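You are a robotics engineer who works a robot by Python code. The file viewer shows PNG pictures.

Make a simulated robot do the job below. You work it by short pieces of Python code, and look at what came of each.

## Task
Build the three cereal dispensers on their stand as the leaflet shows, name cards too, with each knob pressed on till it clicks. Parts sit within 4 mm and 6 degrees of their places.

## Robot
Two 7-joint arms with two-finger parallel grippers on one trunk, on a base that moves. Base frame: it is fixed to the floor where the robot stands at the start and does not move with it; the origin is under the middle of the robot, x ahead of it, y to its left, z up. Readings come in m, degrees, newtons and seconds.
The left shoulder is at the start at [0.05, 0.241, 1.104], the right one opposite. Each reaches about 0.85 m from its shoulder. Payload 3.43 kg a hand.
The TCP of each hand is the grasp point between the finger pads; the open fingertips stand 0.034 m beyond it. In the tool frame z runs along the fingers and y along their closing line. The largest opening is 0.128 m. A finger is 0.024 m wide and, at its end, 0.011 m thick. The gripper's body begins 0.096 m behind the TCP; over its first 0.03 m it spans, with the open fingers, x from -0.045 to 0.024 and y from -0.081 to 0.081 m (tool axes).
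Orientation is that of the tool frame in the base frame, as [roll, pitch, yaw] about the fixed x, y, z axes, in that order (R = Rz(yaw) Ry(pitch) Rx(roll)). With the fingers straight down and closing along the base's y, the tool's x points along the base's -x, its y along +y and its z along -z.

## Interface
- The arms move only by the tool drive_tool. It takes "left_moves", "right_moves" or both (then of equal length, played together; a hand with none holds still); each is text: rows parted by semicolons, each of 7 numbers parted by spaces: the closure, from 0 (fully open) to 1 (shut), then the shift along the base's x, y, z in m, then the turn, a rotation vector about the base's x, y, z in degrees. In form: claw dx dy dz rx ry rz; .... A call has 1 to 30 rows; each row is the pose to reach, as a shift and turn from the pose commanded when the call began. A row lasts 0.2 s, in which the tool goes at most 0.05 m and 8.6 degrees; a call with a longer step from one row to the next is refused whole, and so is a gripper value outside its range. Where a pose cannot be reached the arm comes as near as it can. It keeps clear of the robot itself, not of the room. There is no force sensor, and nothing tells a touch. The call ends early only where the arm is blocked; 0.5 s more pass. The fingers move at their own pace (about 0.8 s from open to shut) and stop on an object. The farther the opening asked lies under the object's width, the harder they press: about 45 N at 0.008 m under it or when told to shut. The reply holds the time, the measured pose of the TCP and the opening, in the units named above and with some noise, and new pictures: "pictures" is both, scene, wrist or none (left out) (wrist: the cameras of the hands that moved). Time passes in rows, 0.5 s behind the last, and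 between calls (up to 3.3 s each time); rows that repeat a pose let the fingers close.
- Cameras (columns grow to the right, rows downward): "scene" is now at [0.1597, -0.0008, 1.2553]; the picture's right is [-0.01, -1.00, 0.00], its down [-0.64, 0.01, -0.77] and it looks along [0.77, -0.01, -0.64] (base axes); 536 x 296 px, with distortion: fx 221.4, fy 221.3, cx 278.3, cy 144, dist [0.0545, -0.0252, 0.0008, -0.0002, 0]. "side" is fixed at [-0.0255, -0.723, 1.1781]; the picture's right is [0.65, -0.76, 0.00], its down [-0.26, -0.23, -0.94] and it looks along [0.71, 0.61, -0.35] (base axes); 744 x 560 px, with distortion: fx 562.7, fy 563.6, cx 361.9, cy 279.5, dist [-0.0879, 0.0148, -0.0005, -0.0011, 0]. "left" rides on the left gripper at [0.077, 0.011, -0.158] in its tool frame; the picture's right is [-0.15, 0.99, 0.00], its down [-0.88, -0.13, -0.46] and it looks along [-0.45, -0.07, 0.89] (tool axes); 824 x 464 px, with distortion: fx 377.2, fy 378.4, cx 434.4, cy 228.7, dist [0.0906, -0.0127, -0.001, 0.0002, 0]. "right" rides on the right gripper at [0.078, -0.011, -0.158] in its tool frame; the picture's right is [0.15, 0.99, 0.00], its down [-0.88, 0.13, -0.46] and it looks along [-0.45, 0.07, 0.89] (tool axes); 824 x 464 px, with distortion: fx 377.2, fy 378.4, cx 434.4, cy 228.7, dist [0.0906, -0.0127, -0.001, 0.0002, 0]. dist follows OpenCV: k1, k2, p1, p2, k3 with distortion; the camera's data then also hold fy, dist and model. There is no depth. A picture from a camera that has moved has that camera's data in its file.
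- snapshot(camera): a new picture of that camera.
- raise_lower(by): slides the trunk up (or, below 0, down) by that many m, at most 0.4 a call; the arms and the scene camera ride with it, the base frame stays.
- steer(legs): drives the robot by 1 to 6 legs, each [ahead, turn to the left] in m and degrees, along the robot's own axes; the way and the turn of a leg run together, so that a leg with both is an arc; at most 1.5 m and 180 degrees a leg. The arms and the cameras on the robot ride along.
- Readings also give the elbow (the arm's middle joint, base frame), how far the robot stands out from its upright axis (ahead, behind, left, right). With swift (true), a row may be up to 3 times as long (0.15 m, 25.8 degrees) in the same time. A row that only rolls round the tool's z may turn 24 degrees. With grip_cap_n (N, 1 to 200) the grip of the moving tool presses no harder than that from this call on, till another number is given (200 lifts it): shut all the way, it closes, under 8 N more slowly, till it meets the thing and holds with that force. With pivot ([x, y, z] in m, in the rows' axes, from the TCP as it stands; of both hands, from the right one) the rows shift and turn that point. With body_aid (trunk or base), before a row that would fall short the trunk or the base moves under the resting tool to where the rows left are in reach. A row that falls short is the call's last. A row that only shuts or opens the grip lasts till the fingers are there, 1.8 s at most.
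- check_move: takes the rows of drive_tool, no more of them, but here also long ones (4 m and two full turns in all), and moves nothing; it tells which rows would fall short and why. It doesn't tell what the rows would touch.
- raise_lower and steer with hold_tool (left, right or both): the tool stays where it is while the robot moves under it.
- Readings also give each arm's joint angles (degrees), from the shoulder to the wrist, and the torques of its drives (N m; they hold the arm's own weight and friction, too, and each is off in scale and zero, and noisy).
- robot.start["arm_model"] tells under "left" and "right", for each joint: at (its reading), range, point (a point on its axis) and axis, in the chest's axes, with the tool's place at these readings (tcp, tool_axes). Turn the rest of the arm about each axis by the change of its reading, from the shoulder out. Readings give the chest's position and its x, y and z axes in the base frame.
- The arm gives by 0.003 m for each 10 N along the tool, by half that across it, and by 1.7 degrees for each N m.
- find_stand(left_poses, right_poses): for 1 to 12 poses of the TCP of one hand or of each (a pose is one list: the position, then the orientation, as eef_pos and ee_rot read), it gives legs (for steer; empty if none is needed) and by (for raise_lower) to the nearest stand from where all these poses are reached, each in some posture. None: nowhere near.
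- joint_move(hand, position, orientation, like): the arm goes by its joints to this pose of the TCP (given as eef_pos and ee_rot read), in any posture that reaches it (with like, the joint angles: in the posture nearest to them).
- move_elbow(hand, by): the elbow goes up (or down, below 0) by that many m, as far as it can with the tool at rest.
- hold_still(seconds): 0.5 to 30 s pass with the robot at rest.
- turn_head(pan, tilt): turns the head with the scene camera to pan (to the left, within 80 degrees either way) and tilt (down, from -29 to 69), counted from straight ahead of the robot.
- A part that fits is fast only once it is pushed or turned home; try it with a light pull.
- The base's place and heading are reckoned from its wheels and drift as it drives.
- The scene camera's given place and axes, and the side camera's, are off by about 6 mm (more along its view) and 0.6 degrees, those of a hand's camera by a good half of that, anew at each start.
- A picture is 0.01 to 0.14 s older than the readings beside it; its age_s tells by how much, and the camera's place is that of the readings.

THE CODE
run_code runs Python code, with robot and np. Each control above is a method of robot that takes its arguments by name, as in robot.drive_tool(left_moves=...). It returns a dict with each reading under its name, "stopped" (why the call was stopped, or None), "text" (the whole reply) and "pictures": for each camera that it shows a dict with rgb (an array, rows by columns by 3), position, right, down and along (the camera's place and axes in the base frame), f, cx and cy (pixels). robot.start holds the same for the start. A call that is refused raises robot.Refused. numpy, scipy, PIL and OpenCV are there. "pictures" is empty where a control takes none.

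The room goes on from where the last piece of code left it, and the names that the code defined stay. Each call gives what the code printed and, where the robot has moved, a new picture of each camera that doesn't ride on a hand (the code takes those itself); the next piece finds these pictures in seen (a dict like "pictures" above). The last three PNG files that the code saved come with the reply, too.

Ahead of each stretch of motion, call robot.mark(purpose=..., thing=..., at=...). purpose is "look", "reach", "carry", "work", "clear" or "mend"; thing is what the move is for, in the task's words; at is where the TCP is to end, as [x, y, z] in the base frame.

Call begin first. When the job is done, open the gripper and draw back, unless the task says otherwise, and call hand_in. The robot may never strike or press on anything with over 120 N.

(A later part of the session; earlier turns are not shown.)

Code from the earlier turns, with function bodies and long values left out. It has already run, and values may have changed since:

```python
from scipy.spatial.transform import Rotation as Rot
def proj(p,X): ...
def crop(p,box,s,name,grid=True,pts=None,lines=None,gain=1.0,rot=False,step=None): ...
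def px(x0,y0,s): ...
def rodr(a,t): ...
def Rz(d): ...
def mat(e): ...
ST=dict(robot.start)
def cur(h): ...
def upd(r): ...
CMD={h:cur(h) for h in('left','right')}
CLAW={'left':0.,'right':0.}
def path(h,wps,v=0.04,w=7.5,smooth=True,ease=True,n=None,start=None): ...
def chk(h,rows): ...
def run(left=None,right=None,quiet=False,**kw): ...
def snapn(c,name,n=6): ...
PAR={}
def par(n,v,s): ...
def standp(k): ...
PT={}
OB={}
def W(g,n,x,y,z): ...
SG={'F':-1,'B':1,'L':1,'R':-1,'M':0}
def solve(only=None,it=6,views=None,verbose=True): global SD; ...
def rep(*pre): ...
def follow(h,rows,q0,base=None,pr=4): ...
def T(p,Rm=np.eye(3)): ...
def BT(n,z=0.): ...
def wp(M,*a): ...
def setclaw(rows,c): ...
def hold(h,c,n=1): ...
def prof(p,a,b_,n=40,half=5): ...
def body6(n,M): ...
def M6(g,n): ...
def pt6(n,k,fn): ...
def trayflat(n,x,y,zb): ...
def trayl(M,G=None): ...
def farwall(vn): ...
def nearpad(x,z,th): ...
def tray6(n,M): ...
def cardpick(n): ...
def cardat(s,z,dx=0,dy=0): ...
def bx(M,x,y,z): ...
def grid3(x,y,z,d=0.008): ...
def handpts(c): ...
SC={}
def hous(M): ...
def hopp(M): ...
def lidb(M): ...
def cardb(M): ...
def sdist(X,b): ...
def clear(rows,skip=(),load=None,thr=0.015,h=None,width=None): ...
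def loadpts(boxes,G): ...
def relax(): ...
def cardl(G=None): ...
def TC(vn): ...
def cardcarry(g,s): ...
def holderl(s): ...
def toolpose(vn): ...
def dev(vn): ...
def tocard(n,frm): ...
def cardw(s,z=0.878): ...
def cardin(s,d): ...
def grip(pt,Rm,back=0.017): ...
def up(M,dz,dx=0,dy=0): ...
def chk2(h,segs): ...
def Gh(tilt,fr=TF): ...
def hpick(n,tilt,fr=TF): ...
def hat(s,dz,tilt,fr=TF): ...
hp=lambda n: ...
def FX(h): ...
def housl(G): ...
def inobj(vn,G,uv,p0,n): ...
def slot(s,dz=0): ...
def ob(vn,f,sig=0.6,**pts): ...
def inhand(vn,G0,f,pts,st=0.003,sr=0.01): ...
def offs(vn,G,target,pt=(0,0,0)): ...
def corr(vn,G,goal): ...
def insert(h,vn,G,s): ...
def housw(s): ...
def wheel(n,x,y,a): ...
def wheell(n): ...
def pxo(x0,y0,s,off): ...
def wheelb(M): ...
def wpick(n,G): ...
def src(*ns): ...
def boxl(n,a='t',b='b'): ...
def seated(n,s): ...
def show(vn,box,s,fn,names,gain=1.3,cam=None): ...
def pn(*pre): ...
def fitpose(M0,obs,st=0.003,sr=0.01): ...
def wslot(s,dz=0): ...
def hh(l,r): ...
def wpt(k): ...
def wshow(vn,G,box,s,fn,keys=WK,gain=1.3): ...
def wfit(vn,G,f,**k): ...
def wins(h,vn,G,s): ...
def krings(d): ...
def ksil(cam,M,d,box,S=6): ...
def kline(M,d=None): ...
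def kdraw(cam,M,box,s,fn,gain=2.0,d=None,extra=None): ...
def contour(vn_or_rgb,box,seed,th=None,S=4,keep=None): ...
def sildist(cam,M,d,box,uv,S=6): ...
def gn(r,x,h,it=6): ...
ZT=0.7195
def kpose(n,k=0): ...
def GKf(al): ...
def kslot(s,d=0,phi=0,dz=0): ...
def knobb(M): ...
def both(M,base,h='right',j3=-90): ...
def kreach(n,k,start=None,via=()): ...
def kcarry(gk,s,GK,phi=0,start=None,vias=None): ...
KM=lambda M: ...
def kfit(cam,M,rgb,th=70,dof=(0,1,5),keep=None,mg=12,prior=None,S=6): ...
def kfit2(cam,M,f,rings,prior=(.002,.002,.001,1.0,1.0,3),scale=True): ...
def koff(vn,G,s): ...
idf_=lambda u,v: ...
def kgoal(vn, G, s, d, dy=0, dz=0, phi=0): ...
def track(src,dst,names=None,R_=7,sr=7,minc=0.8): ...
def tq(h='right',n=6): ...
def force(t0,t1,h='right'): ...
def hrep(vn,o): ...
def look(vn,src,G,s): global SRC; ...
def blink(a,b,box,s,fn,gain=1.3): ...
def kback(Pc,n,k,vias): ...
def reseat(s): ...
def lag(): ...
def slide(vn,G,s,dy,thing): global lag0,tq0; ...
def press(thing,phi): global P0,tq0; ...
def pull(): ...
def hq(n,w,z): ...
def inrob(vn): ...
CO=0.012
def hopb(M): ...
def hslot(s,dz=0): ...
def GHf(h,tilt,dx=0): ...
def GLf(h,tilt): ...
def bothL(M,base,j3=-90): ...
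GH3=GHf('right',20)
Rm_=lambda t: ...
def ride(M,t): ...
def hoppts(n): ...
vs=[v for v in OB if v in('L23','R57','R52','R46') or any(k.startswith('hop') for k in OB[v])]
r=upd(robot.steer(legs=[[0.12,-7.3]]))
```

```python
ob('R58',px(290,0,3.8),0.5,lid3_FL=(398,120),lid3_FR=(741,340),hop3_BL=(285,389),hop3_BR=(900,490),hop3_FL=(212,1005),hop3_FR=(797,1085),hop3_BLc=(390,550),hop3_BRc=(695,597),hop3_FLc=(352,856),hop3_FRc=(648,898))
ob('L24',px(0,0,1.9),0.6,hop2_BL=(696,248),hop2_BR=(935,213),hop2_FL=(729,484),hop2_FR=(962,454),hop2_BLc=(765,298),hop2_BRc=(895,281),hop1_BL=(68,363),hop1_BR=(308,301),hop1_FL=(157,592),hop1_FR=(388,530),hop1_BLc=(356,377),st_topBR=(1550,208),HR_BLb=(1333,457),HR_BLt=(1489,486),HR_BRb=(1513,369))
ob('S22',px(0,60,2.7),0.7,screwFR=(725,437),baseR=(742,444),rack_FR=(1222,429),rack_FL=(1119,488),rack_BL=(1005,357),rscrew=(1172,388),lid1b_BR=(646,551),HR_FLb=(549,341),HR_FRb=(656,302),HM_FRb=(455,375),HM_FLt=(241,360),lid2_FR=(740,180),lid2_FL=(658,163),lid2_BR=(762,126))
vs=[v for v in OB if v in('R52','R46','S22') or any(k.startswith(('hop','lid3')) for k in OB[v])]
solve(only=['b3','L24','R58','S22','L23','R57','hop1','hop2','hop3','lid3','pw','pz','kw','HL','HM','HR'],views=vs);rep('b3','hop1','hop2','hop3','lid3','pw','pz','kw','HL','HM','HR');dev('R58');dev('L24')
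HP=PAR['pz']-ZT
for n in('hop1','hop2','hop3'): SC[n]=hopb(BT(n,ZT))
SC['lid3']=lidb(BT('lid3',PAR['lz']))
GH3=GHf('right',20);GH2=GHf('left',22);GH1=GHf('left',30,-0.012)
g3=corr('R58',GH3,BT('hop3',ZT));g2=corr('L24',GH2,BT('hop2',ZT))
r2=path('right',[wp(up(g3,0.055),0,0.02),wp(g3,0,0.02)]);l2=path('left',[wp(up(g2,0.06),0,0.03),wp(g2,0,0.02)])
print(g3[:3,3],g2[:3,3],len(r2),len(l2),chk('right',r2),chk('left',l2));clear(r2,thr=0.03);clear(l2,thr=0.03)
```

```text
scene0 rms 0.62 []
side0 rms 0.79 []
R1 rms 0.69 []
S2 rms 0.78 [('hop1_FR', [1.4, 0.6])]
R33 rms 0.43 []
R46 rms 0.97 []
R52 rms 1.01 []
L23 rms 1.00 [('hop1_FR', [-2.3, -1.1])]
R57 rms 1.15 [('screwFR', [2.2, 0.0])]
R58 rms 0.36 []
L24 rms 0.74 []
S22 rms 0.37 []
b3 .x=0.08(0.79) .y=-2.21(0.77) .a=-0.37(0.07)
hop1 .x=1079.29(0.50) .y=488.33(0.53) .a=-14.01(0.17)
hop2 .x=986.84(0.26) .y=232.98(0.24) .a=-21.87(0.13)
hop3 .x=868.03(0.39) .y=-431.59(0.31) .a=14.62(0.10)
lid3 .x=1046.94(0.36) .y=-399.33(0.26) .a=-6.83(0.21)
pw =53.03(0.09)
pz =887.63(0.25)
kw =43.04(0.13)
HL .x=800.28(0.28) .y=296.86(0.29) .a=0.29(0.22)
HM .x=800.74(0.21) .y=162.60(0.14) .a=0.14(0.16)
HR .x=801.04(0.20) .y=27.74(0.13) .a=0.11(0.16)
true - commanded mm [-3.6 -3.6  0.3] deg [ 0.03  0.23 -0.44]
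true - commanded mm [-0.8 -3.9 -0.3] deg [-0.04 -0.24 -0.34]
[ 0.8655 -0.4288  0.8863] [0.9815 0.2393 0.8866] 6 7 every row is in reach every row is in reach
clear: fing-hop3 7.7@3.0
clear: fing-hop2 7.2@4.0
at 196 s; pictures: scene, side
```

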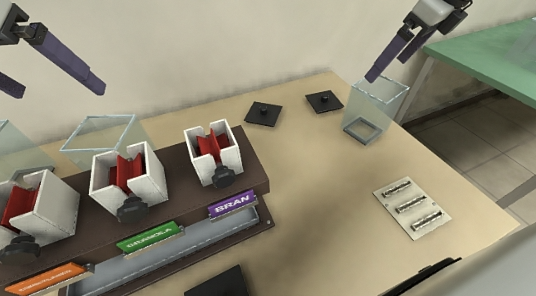

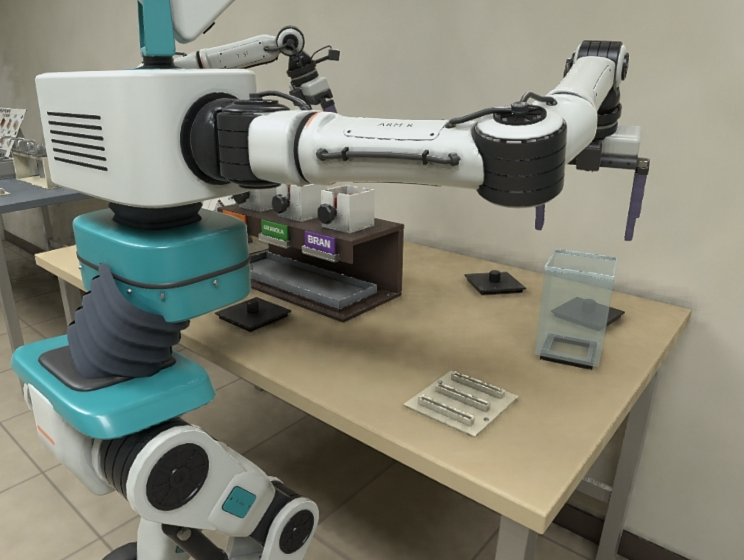

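```python
A_=rodr((0,0,1),PAR['b3.a']);c0=np.array([0.7,0.1,0]);BK=T(c0-A_@c0+[PAR['b3.x'],PAR['b3.y'],0],A_)
for h in CMD: M=BK@T(*CMD[h]);CMD[h]=(M[:3,3],M[:3,:3])
def cur(h):
    M=BK@T(np.array(ST[h+'_eef_pos'],float),mat(ST[h+'_ee_rot']));return M[:3,3],M[:3,:3]
def txt(h,rows):
    p0,R0_=CMD[h];out=[];prev=np.zeros(3);At=BK[:3,:3].T
    for c,p,Ro in rows:
        rv=Rot.from_matrix(Ro@R0_.T).as_rotvec();n_=np.linalg.norm(rv)
        if n_>1e-6:
            alt=rv*(1-2*np.pi/n_)
            if np.linalg.norm(alt-prev)<np.linalg.norm(rv-prev):rv=alt
        prev=rv
        out.append('%.4f '%c+' '.join('%.5f'%x for x in At@(p-p0))+' '+' '.join('%.3f'%x for x in np.degrees(At@rv)))
    return '; '.join(out)
dev('R58');dev('L24')
g3=corr('R58',GH3,BT('hop3',ZT));g2=corr('L24',GH2,BT('hop2',ZT))
r2=path('right',[wp(up(g3,0.055),0,0.02),wp(g3,0,0.02)]);l2=path('left',[wp(up(g2,0.06),0,0.03),wp(g2,0,0.02)])
clear(r2,thr=0.03);clear(l2,thr=0.03)
robot.mark(purpose='reach',thing='first two hoppers',at=g3[:3,3].tolist())
run(right=r2,left=l2)
run(right=hold('right',1.,3),left=hold('left',1.,3),grip_cap_n=30)
snapn('right','R59');snapn('left','L25')
for v in('R59','L25'): ob(v,idf_)
def hpt(k):
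    a,b=SG[k[0]],SG[k[1]]
    return (a*PAR['kw'],b*PAR['kw'],CO) if k.endswith('c') else (a*PAR['pw'],b*PAR['pw'],HP)
HK=['FL','FR','BL','BR','FLc','FRc','BLc','BRc']
def hshow(vn,G,box,s,fn,gain=1.0,extra=None):
    Gi=np.linalg.inv(G);X=[(Gi@[*hpt(k),1])[:3] for k in HK];cam=TC(vn);crop(cam,box,s,fn,pts=X,grid=False,gain=gain)
    print(fn,' '.join('%s=(%d,%d)'%(k,*((q-box[:2]+.5)*s)) for k,q in zip(HK,proj(cam,X))))
hshow('R59',GH3,(290,70,580,350),4,'a.png');hshow('L25',GH2,(290,70,580,350),4,'b.png',gain=1.2)
```

```text
true - commanded mm [-0.3 -0.4  0.3] deg [ 0.03  0.23 -0.07]
true - commanded mm [-1.8  0.  -0.3] deg [-0.05 -0.24  0.03]
clear: fing-hop3 10.1@5.0
clear: fing-hop2 10.6@6.0
left at [0.9819 0.2356 0.887 ] err mm [-0.6  0.2  0.4] deg [-0.2 -0.1 -0.2] w 0.1256 q [91.8, 34.8, -91.2, 80.2, -97.2, 69.9, 24.4] t 198.2
right at [ 0.8624 -0.4328  0.8871] err mm [ 0.2 -0.8  0.8] deg [-0.1  0.3 -0.1] w 0.1276 q [79.5, 80.9, -75.9, 89.8, -89.9, 73.8, -5.7] t 198.2
left at [0.9817 0.2352 0.8869] err mm [-0.8 -0.2  0.3] deg [-0.1 -0.1 -0.3] w 0.1058 q [91.8, 34.7, -91.3, 80.3, -97.3, 69.9, 24.5] t 200.0
right at [ 0.8626 -0.4326  0.8871] err mm [ 0.4 -0.6  0.8] deg [-0.1  0.3 -0.1] w 0.106 q [79.5, 80.9, -75.9, 89.8, -89.9, 73.8, -5.6] t 200.0
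a.png FL=(25,981) FR=(950,1088) BL=(123,-8) BR=(1119,152) FLc=(308,685) FRc=(702,737) BLc=(356,277) BRc=(763,339)
b.png FL=(193,1038) FR=(1045,937) BL=(47,175) BR=(947,35) FLc=(437,741) FRc=(813,692) BLc=(380,361) BRc=(766,304)
at 200 s; pictures: scene, side, L25.png, a.png, b.png
```

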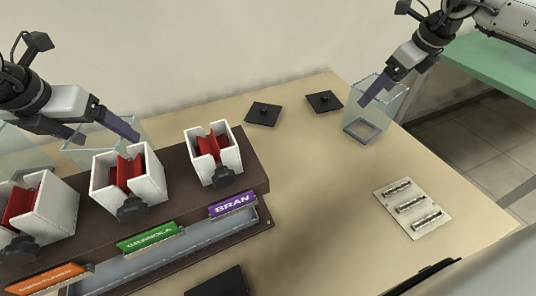

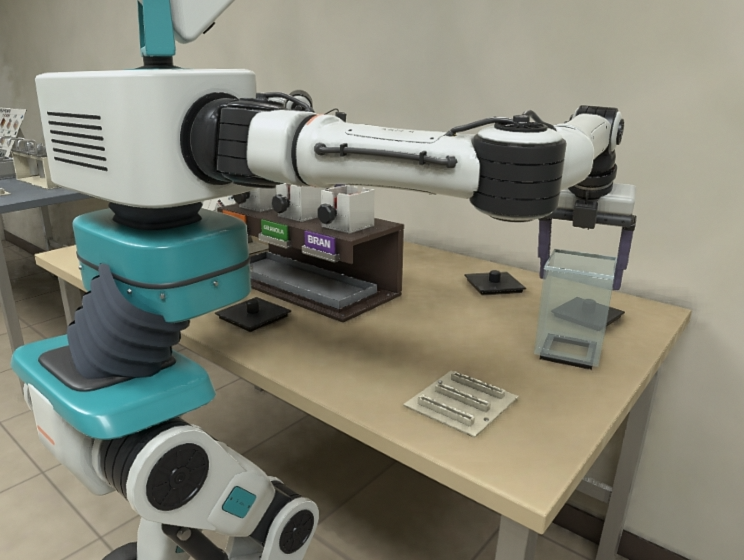

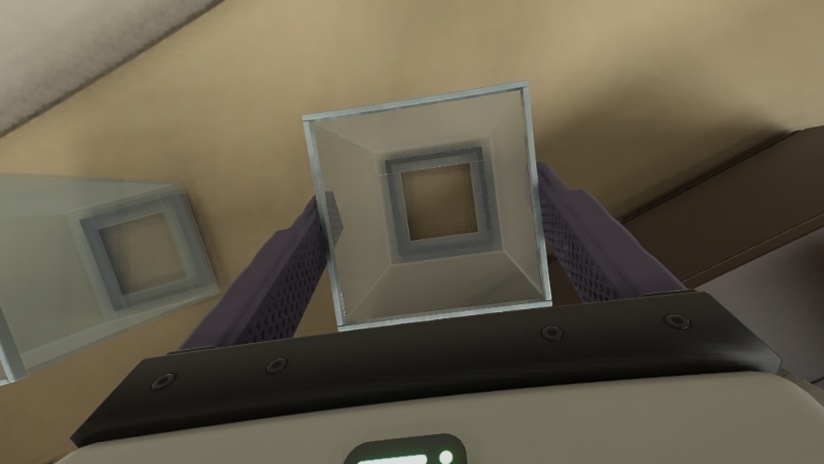

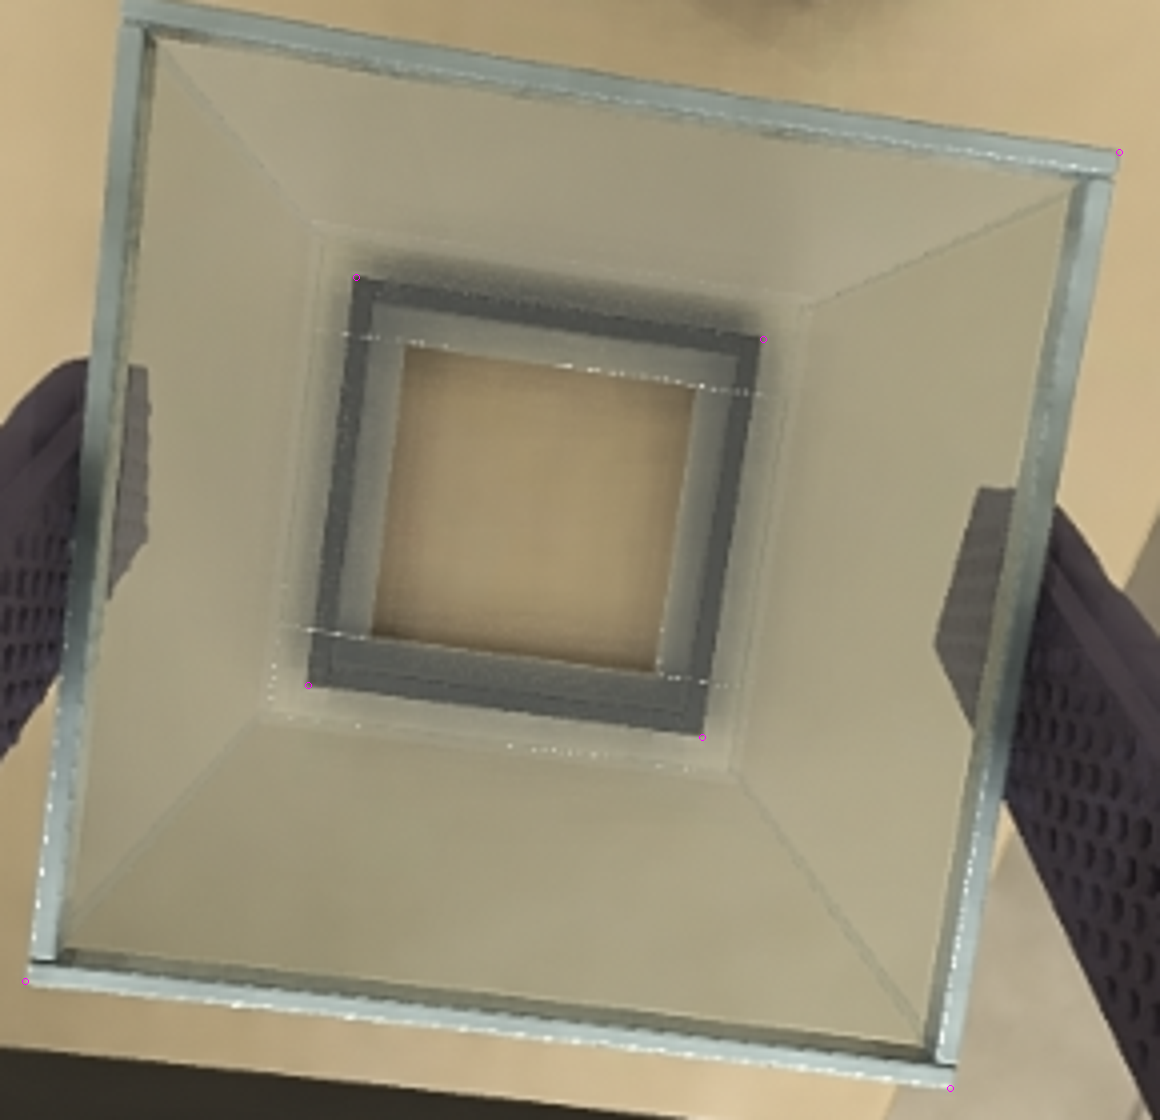

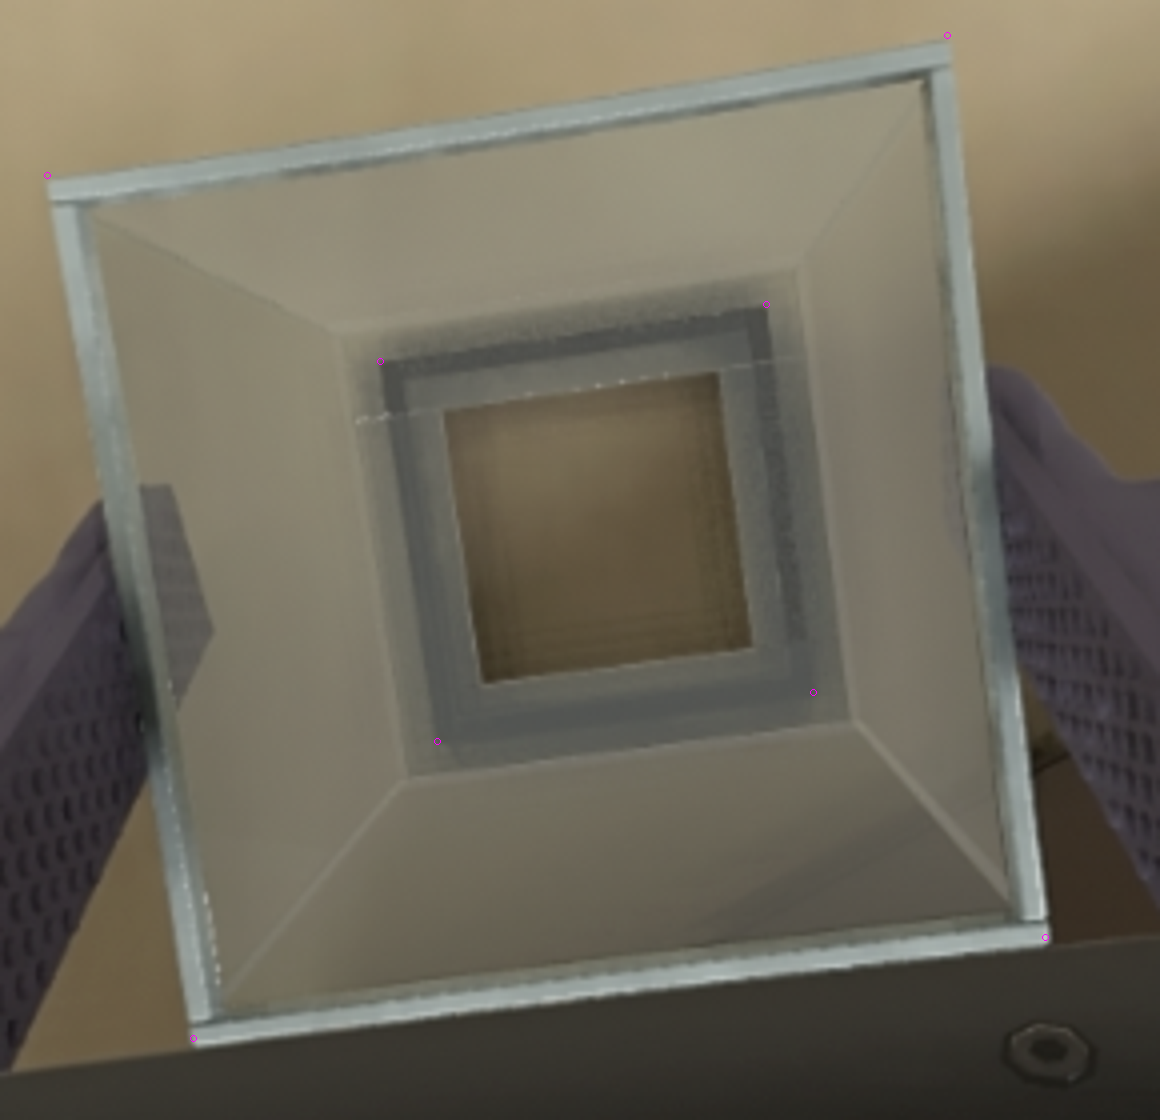

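```python
def hfit(vn,G,f,**k): return inhand(vn,G,f,[(hpt(n),q) for n,q in k.items()])
G3=hfit('R59',GH3,px(290,70,4),FL=(27,987),FR=(953,1089),BR=(1119,150),FLc=(307,686),FRc=(702,737),BLc=(355,275),BRc=(762,338))
G2=hfit('L25',GH2,px(290,70,4),FL=(195,1046),FR=(1050,942),BL=(47,182),BR=(949,41),BLc=(380,362),BRc=(767,305),FLc=(438,743),FRc=(815,694))
def part(p,yw): return T(p,Rz(yw))
g2=T(*CMD['left']);g3=T(*CMD['right']);hv=hslot('M',0.021)@G2
l3=path('left',[wp(up(g2,0.03),1,0.02),wp(part([0.98,0.228,0.88],-16)@G2,1),wp(part([0.925,0.205,0.975],-8)@G2,1),wp(up(hv,0.016,0.03,0.01),1),wp(hv,1,0.012)])
wait3=part([0.815,-0.14,0.975],0)@G3
r3=path('right',[wp(up(g3,0.03),1,0.02),wp(part([0.85,-0.35,0.88],10)@G3,1,0.035),wp(wait3,1,0.035)])
clear(l3,skip=['hop2'],load=loadpts(hopb(np.eye(4)),G2),width=0.106,thr=0.03);clear(r3,skip=['hop3'],load=loadpts(hopb(np.eye(4)),G3),width=0.106,thr=0.03);hh(l3,r3)
print(len(l3),len(r3),chk('left',l3),chk('right',r3));follow('left',l3,ST['left_joint angles'],pr=4);follow('right',r3,ST['right_joint angles'],pr=4)
```

```text
in hand: shift mm [0.2 0.3 0.4] deg [ 0.09 -0.11  0.23] max px 0.5
in hand: shift mm [-0.2 -0.1  0.4] deg [ 0.03 -0.19  0.14] max px 0.3
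clear: load-table 9.2@0.0, load-stand 26.1@4.0, load-H2 8.8@14.0, load-W2 18.6@14.0, load-knob1 24.8@14.0
clear: load-table 10.2@0.0
hand-hand min mm 168 at row 14
15 14 every row is in reach every row is in reach
0 [0.982 0.235 0.895] [ 93.  34. -91.  79. -97.  71.  24.] e 0.000 [0.32 0.4  0.01]
4 [0.977 0.231 1.026] [106.  30. -89.  75. -89.  83.  27.] e 0.000 [0.32 0.38 0.08]
8 [0.907 0.201 1.143] [124.  27. -92.  78. -78.  93.  45.] e 0.000 [0.29 0.36 0.16]
12 [0.802 0.165 1.14 ] [134.  29. -94.  99. -70.  93.  70.] e 0.000 [0.25 0.37 0.19]
14 [0.795 0.163 1.13 ] [134.  29. -94. 102. -70.  92.  72.] e 0.000 [0.25 0.37 0.19]
0 [ 0.862 -0.432  0.896] [ 80.  81. -75.  90. -90.  75.  -6.] e 0.000 [ 0.12 -0.54 -0.01]
4 [ 0.852 -0.387  1.006] [ 94.  77. -70.  95. -90.  93.   7.] e 0.000 [ 0.14 -0.54  0.01]
8 [ 0.833 -0.288  1.091] [114.  67. -79. 101. -84. 103.  31.] e 0.000 [ 0.18 -0.52  0.06]
12 [ 0.812 -0.156  1.139] [130.  48. -91. 103. -73. 101.  57.] e 0.000 [ 0.22 -0.46  0.14]
13 [ 0.809 -0.139  1.142] [132.  45. -92. 102. -72. 100.  59.] e 0.000 [ 0.22 -0.45  0.15]
at 200 s; pictures: scene, side
```

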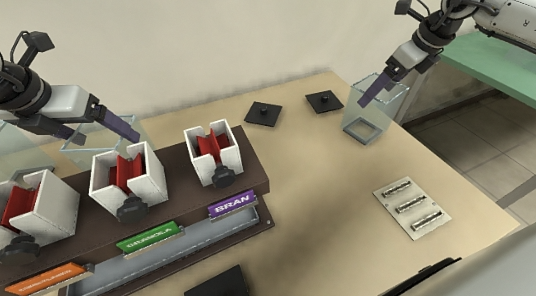

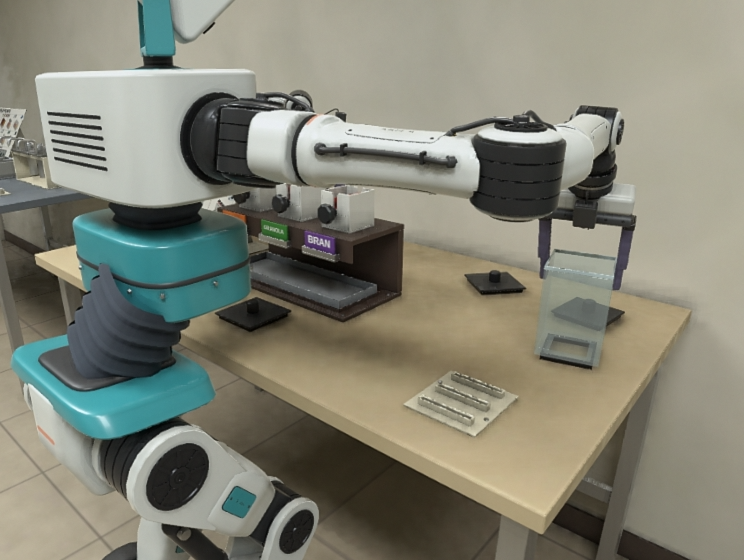

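```python
robot.mark(purpose='carry',thing='first hopper (second held ready)',at=(hslot('M')@G2)[:3,3].tolist())
run(left=l3,right=r3)
snapn('left','L26');snapn('right','R60');snapn('scene','S23',4)
for v in('R60','L26','S23'): ob(v,idf_)
show('L26',(0,0,824,400),1.8,'a.png',pn('HL_','HR_','st_top'),gain=1.0)
show('L26',(360,130,520,290),7,'b.png',pn('HM_FLt','HM_FRt','HM_BLt','HM_BRt','HM_m'),gain=1.0)
hshow('L26',G2,(290,70,580,350),4,'c.png',gain=1.0)
```

```text
left at [0.7937 0.1629 1.1297] err mm [-1.2  0.2 -0.1] deg [-0.1 -0.3 -0. ] w 0.1058 q [123.3, 29.0, -80.9, 102.3, -77.0, 101.7, 75.1] t 203.3
right at [ 0.8083 -0.14    1.1414] err mm [-0.8 -0.8 -0.2] deg [0.1 0.3 0.2] w 0.106 q [126.6, 45.2, -85.2, 102.2, -74.5, 103.9, 59.9] t 203.3
a.png st_topFL=(492,516) st_topBL=(443,259) st_topFR=(1150,431) st_topBR=(1127,153) HL_FLt=(482,473) HL_FLb=(539,451) HL_FRt=(621,454) HL_FRb=(654,436) HL_BLt=(455,333) HL_BLb=(518,335) HL_BRt=(597,313) HL_BRb=(635,319) HR_FLt=(984,407) HR_FLb=(954,396) HR_FRt=(1138,387) HR_FRb=(1079,379) HR_BLt=(968,260) HR_BLb=(941,275) HR_BRt=(1125,235) HR_BRb=(1068,255) HL_seamL=(523,459) HL_seamR=(633,444) HR_seamL=(974,399) HR_seamR=(1094,383) HL_mFL=(535,466) HL_mBL=(510,325) HL_mFR=(568,462) HL_mBR=(543,321) HR_mFL=(1041,399) HR_mBL=(1027,250) HR_mFR=(1078,394) HR_mBR=(1064,245)
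b.png HM_FLt=(314,803) HM_FRt=(863,731) HM_BLt=(233,251) HM_BRt=(793,170) HM_mFL=(522,775) HM_mBL=(445,221) HM_mFR=(651,759) HM_mBR=(577,202)
c.png FL=(195,1045) FR=(1048,942) BL=(46,181) BR=(949,40) FLc=(438,743) FRc=(814,693) BLc=(380,362) BRc=(766,305)
at 203 s; pictures: scene, side, a.png, b.png, c.png
```

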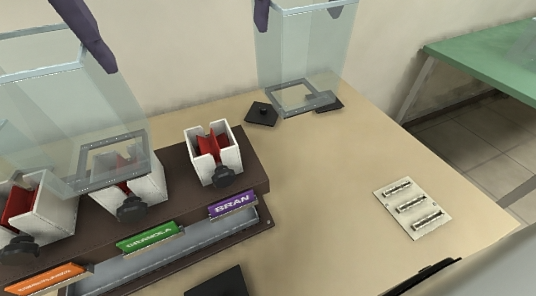

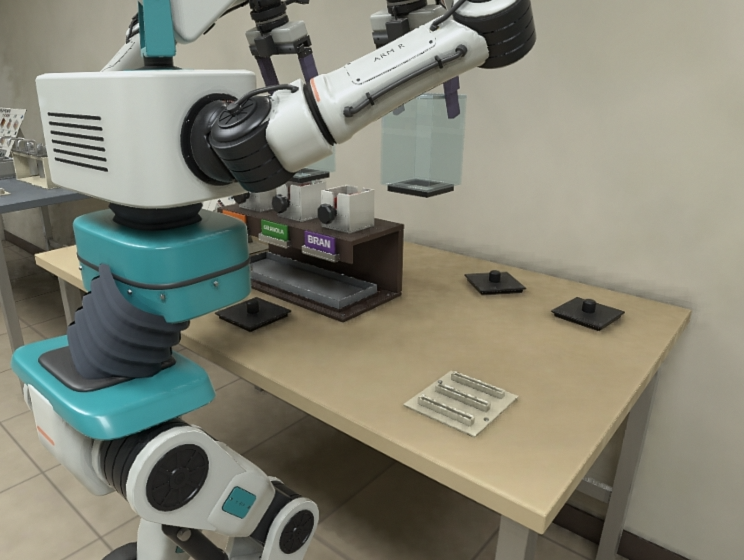

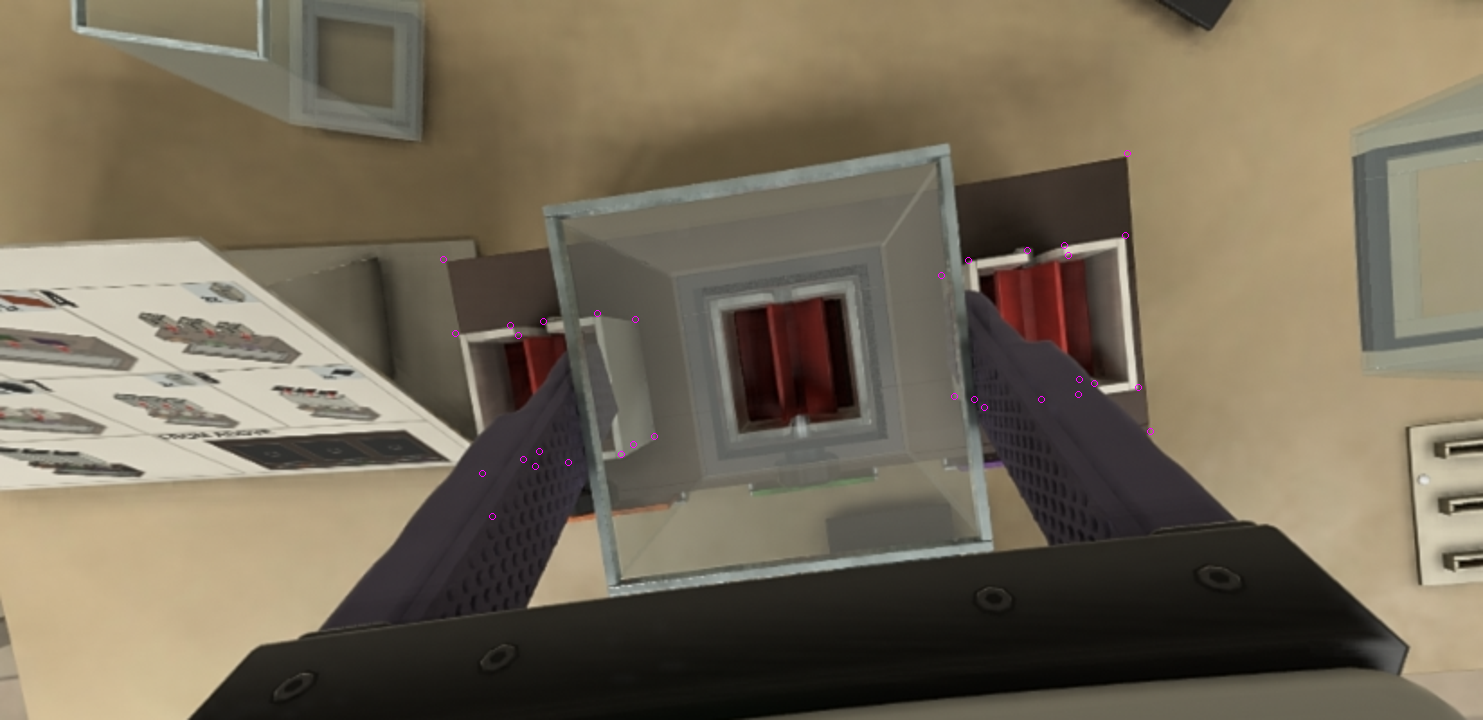

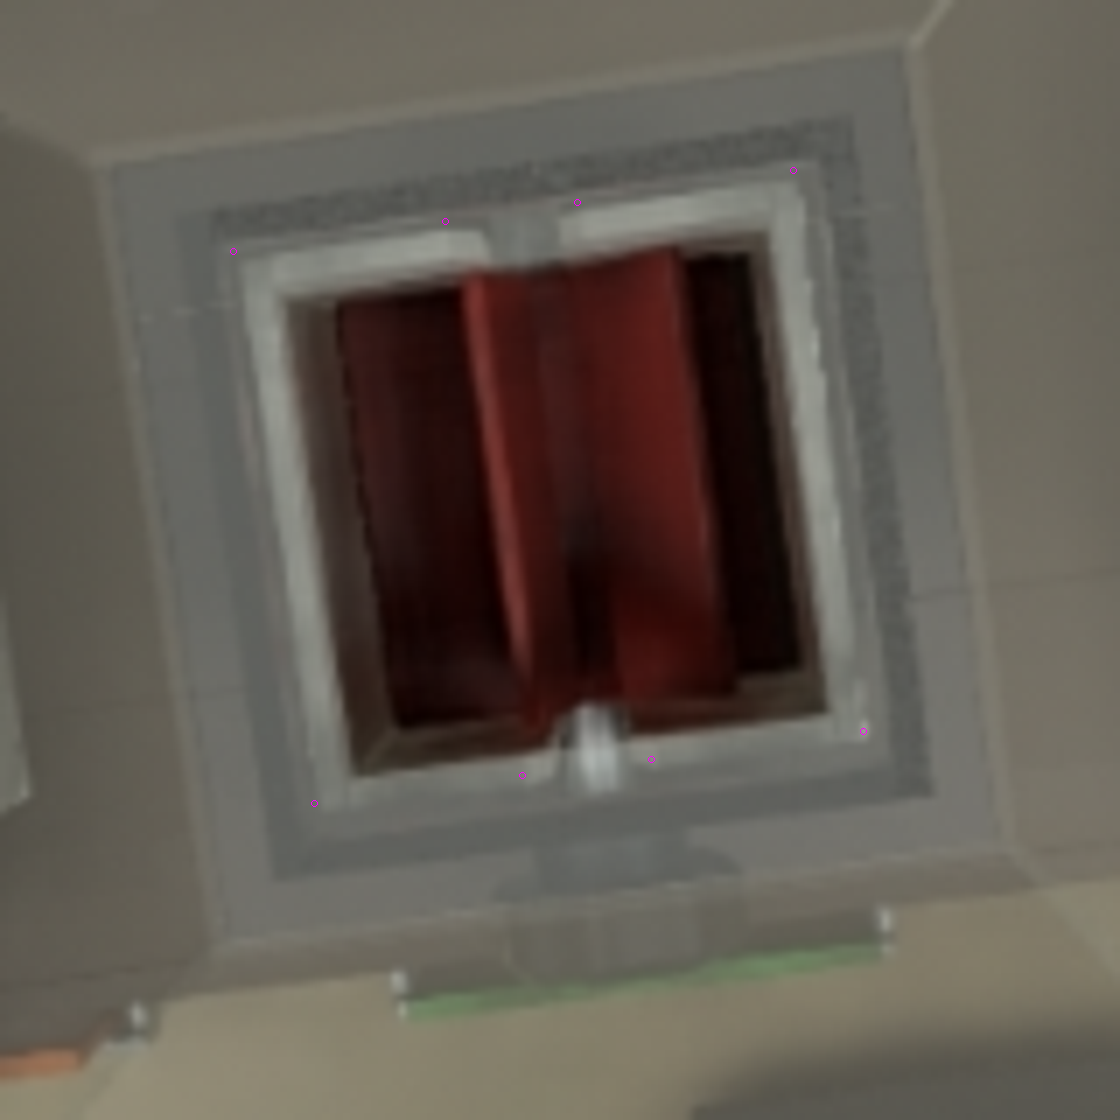

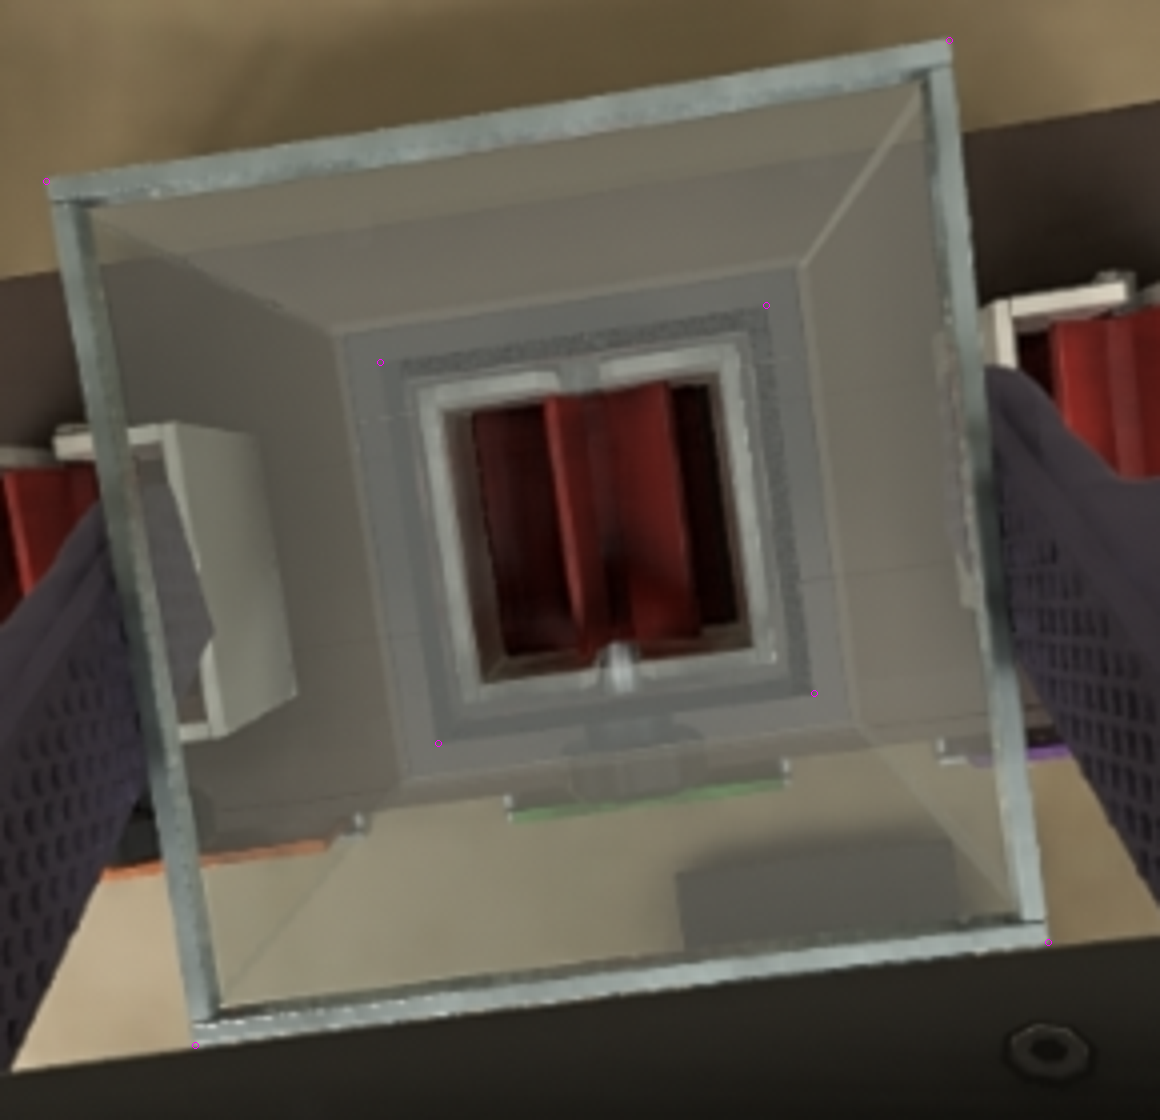

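```python
import inspect
show('L26',(360,130,500,260),7,'a.png',pn('HM_'),1.0)
show('L26',(0,0,824,464),1.8,'b.png',pn('H','st_top'),1.0)
```

```text
a.png HM_FLt=(314,803) HM_FLb=(370,741) HM_FRt=(863,731) HM_FRb=(826,680) HM_BLt=(233,251) HM_BLb=(304,283) HM_BRt=(793,170) HM_BRb=(767,216) HM_seamL=(376,762) HM_seamR=(812,704) HM_mFL=(522,775) HM_mBL=(445,221) HM_mFR=(651,759) HM_mBR=(577,202)
b.png st_topFL=(492,516) st_topBL=(443,259) st_topFR=(1150,431) st_topBR=(1127,153) H1_FLt=(481,725) H1_FLb=(524,675) H1_FRt=(493,627) H1_FRb=(535,590) H1_BLt=(379,711) H1_BLb=(436,663) H1_BRt=(391,613) H1_BRb=(447,578) H2_FLt=(1105,679) H2_FLb=(1065,634) H2_FRt=(1215,653) H2_FRb=(1159,610) H2_BLt=(1073,579) H2_BLb=(1038,547) H2_BRt=(1183,550) H2_BRb=(1132,522) HL_FLt=(482,473) HL_FLb=(539,451) HL_FRt=(621,454) HL_FRb=(654,436) HL_BLt=(455,333) HL_BLb=(518,335) HL_BRt=(597,313) HL_BRb=(635,319) HR_FLt=(984,407) HR_FLb=(954,396) HR_FRt=(1138,387) HR_FRb=(1079,379) HR_BLt=(968,260) HR_BLb=(941,275) HR_BRt=(1125,235) HR_BRb=(1068,255) HM_FLt=(728,440) HM_FLb=(743,424) HM_FRt=(869,422) HM_FRb=(860,409) HM_BLt=(707,298) HM_BLb=(726,306) HM_BRt=(851,277) HM_BRb=(845,289) HL_seamL=(523,459) HL_seamR=(633,444) HM_seamL=(744,430) HM_seamR=(856,415) HR_seamL=(974,399) HR_seamR=(1094,383) HL_mFL=(535,466) HL_mBL=(510,325) HL_mFR=(568,462) HL_mBR=(543,321) HM_mFL=(782,433) HM_mBL=(762,290) HM_mFR=(815,429) HM_mBR=(796,285) HR_mFL=(1041,399) HR_mBL=(1027,250) HR_mFR=(1078,394) HR_mBR=(1064,245)
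at 203 s; pictures: a.png, b.png
```

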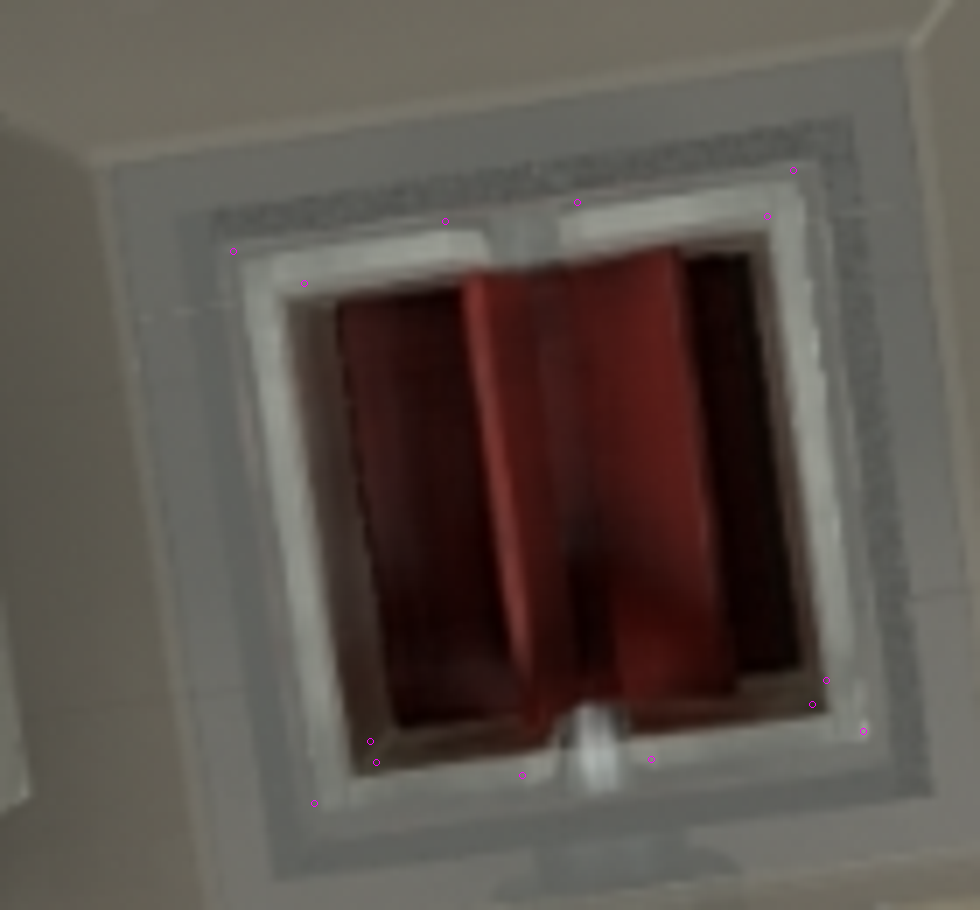

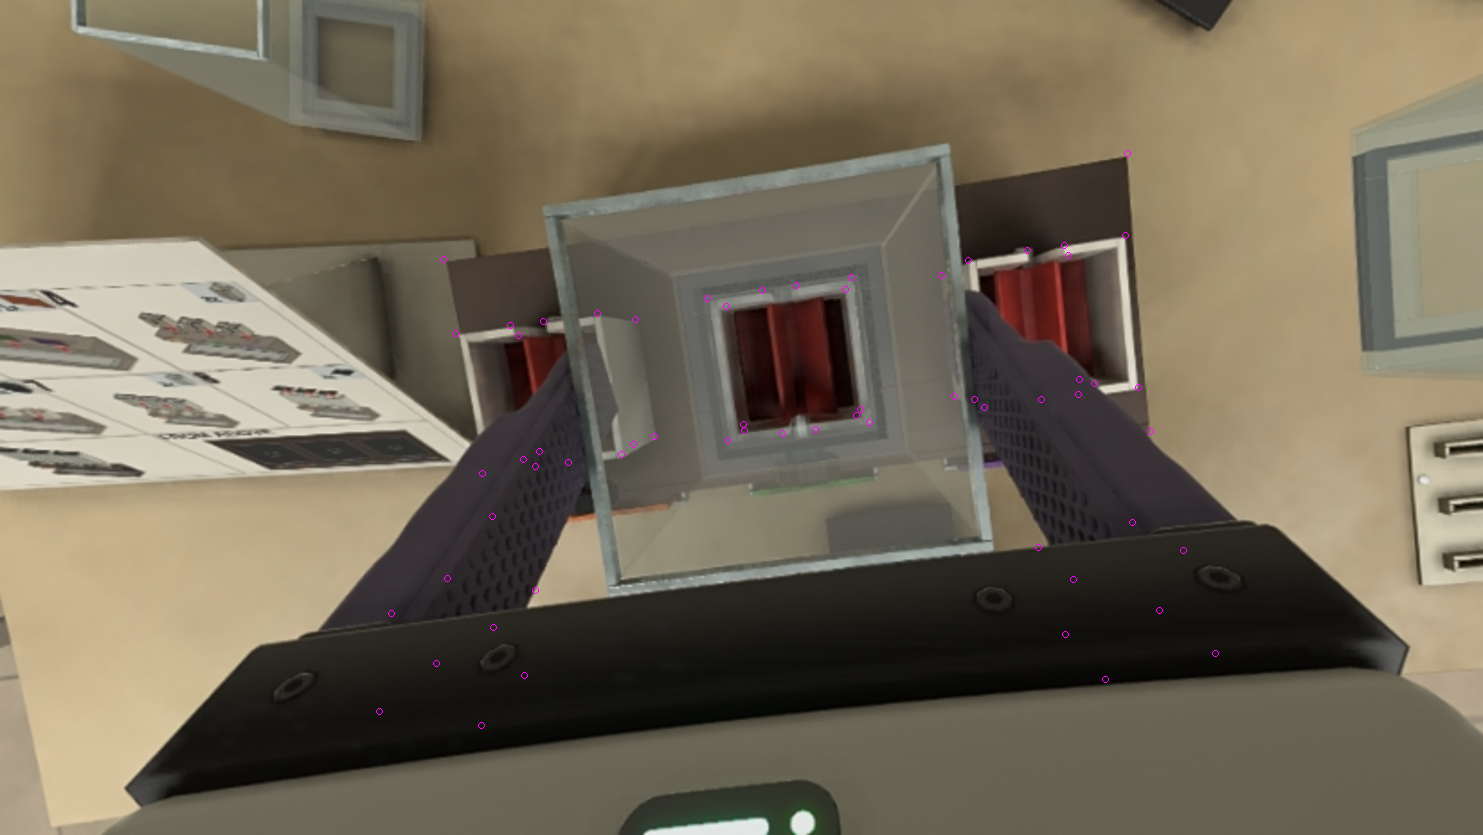

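```python
ob('L26',px(360,130,7),0.4,HM_BLt=(240,264),HM_BRt=(799,181),HM_FRt=(868,742),HM_FLt=(322,813))
ob('L26',px(0,0,1.8),0.8,st_topBL=(446,261),st_topBR=(1127,156),HL_BLt=(459,336),HL_BRt=(600,315),HL_FRt=(622,457),HR_BRt=(1126,237),HR_BLt=(969,263),HR_FRt=(1138,389))
solve(only=['L26'],views=['L26']);rep('L26');dev('L26');offs('L26',G2,hslot('M'))
show('L26',(360,130,500,260),7,'a.png',['HM_FLt','HM_FRt','HM_BLt','HM_BRt'],1.0)
hshow('L26',G2,(360,130,500,260),7,'b.png',1.0)
print(corr('L26',G2,hslot('M',0.021)).round(4));print(CMD['left'])
print(PAR['kw'],PAR['pw'],HP,CO)
```

```text
L26 rms 0.55 []
L26 .t0=1.07(0.57) .r0=0.01(0.08) .t1=0.50(0.55) .r1=-0.05(0.09) .t2=0.98(0.50) .r2=-0.02(0.07)
true - commanded mm [-0.9 -1.  -0.6] deg [-0.03 -0.27  0.11]
L26 part point in target frame mm [-0.2 -1.1 20.5] deg [-0.03 -0.27  0.11]
a.png HM_FLt=(320,811) HM_FRt=(867,740) HM_BLt=(239,261) HM_BRt=(797,180)
b.png FL=(-147,1410) FR=(1345,1229) BL=(-407,-101) BR=(1171,-349) FLc=(276,880) FRc=(935,793) BLc=(175,214) BRc=(851,114)
[[ 0.9302 -0.0018  0.3671  0.7958]
 [-0.0016 -1.     -0.0007  0.1637]
 [ 0.3673  0.0001 -0.9301  1.1304]
 [ 0.      0.      0.      1.    ]]
(array([0.7949, 0.1627, 1.1298]), array([[ 0.9284,  0.0001,  0.3715],
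       [ 0.0003, -1.    , -0.0005],
       [ 0.3715,  0.0005, -0.9284]]))
0.04304484668514383 0.053032164048466564 0.16813260715056555 0.012
at 203 s; pictures: a.png, b.png
```

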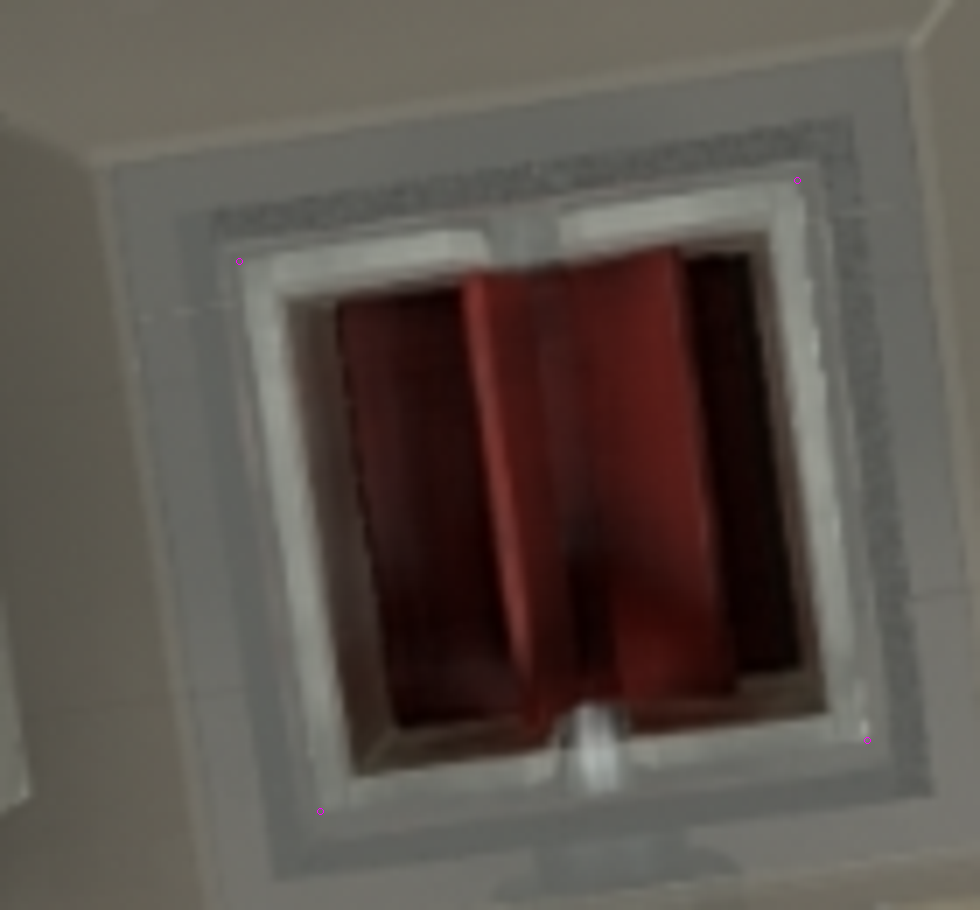

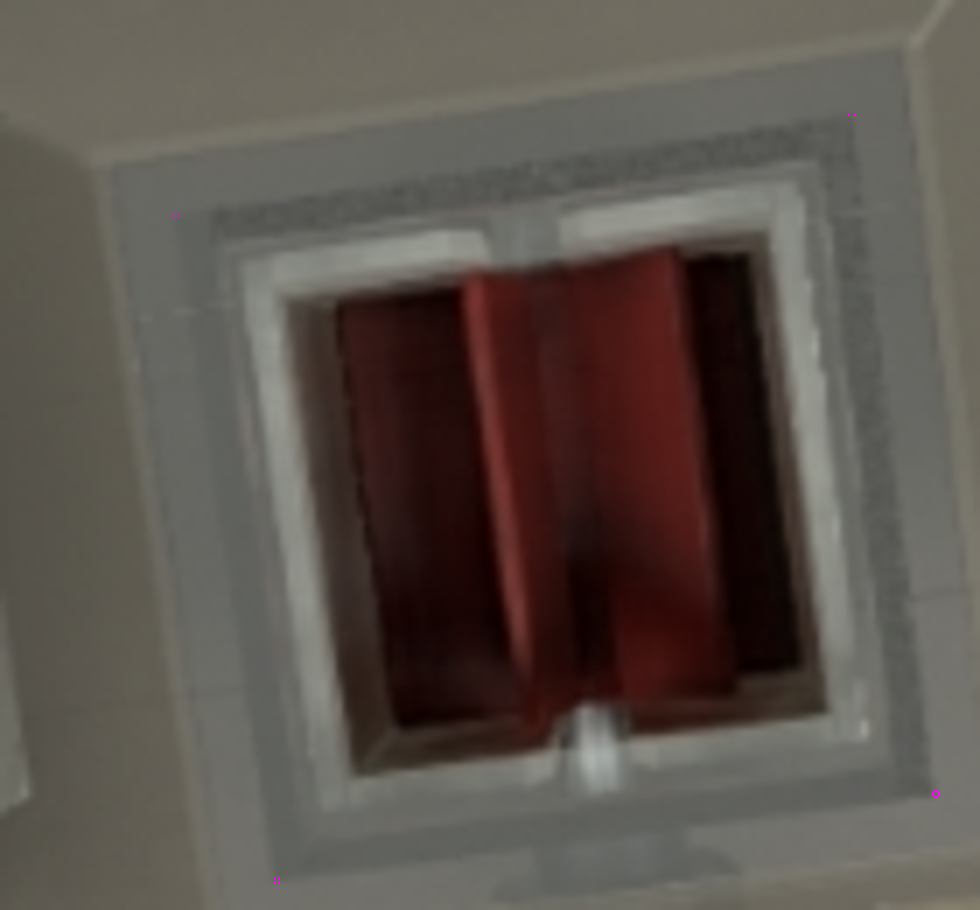

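```python
def cw(vn,G,goal,c,v=None):
    M=corr(vn,G,goal);return (M[:3,3],M[:3,:3],c) if v is None else (M[:3,3],M[:3,:3],c,v)
c=CLAW['left'];print(c)
rows=[(c,*cw('L26',G2,hslot('M',dz),c)[:2]) for dz in (0.018,0.0145,0.011,0.007,0.003,0.0,-0.0005)]
print(chk('left',rows))
tq0=list(ST['left_joint torques']) if 'left_joint torques' in ST else None
print([k for k in ST if 'left' in k])
```

```text
1.0
every row is in reach
['left_eef_pos', 'left_ee_rot', 'left_grip_width', 'left_joint angles', 'left_joint torques', 'left_elbow', 'trunk travel left (down, up)', "left joints allow a turn about the tool's z of"]
at 203 s; pictures: scene, side
```

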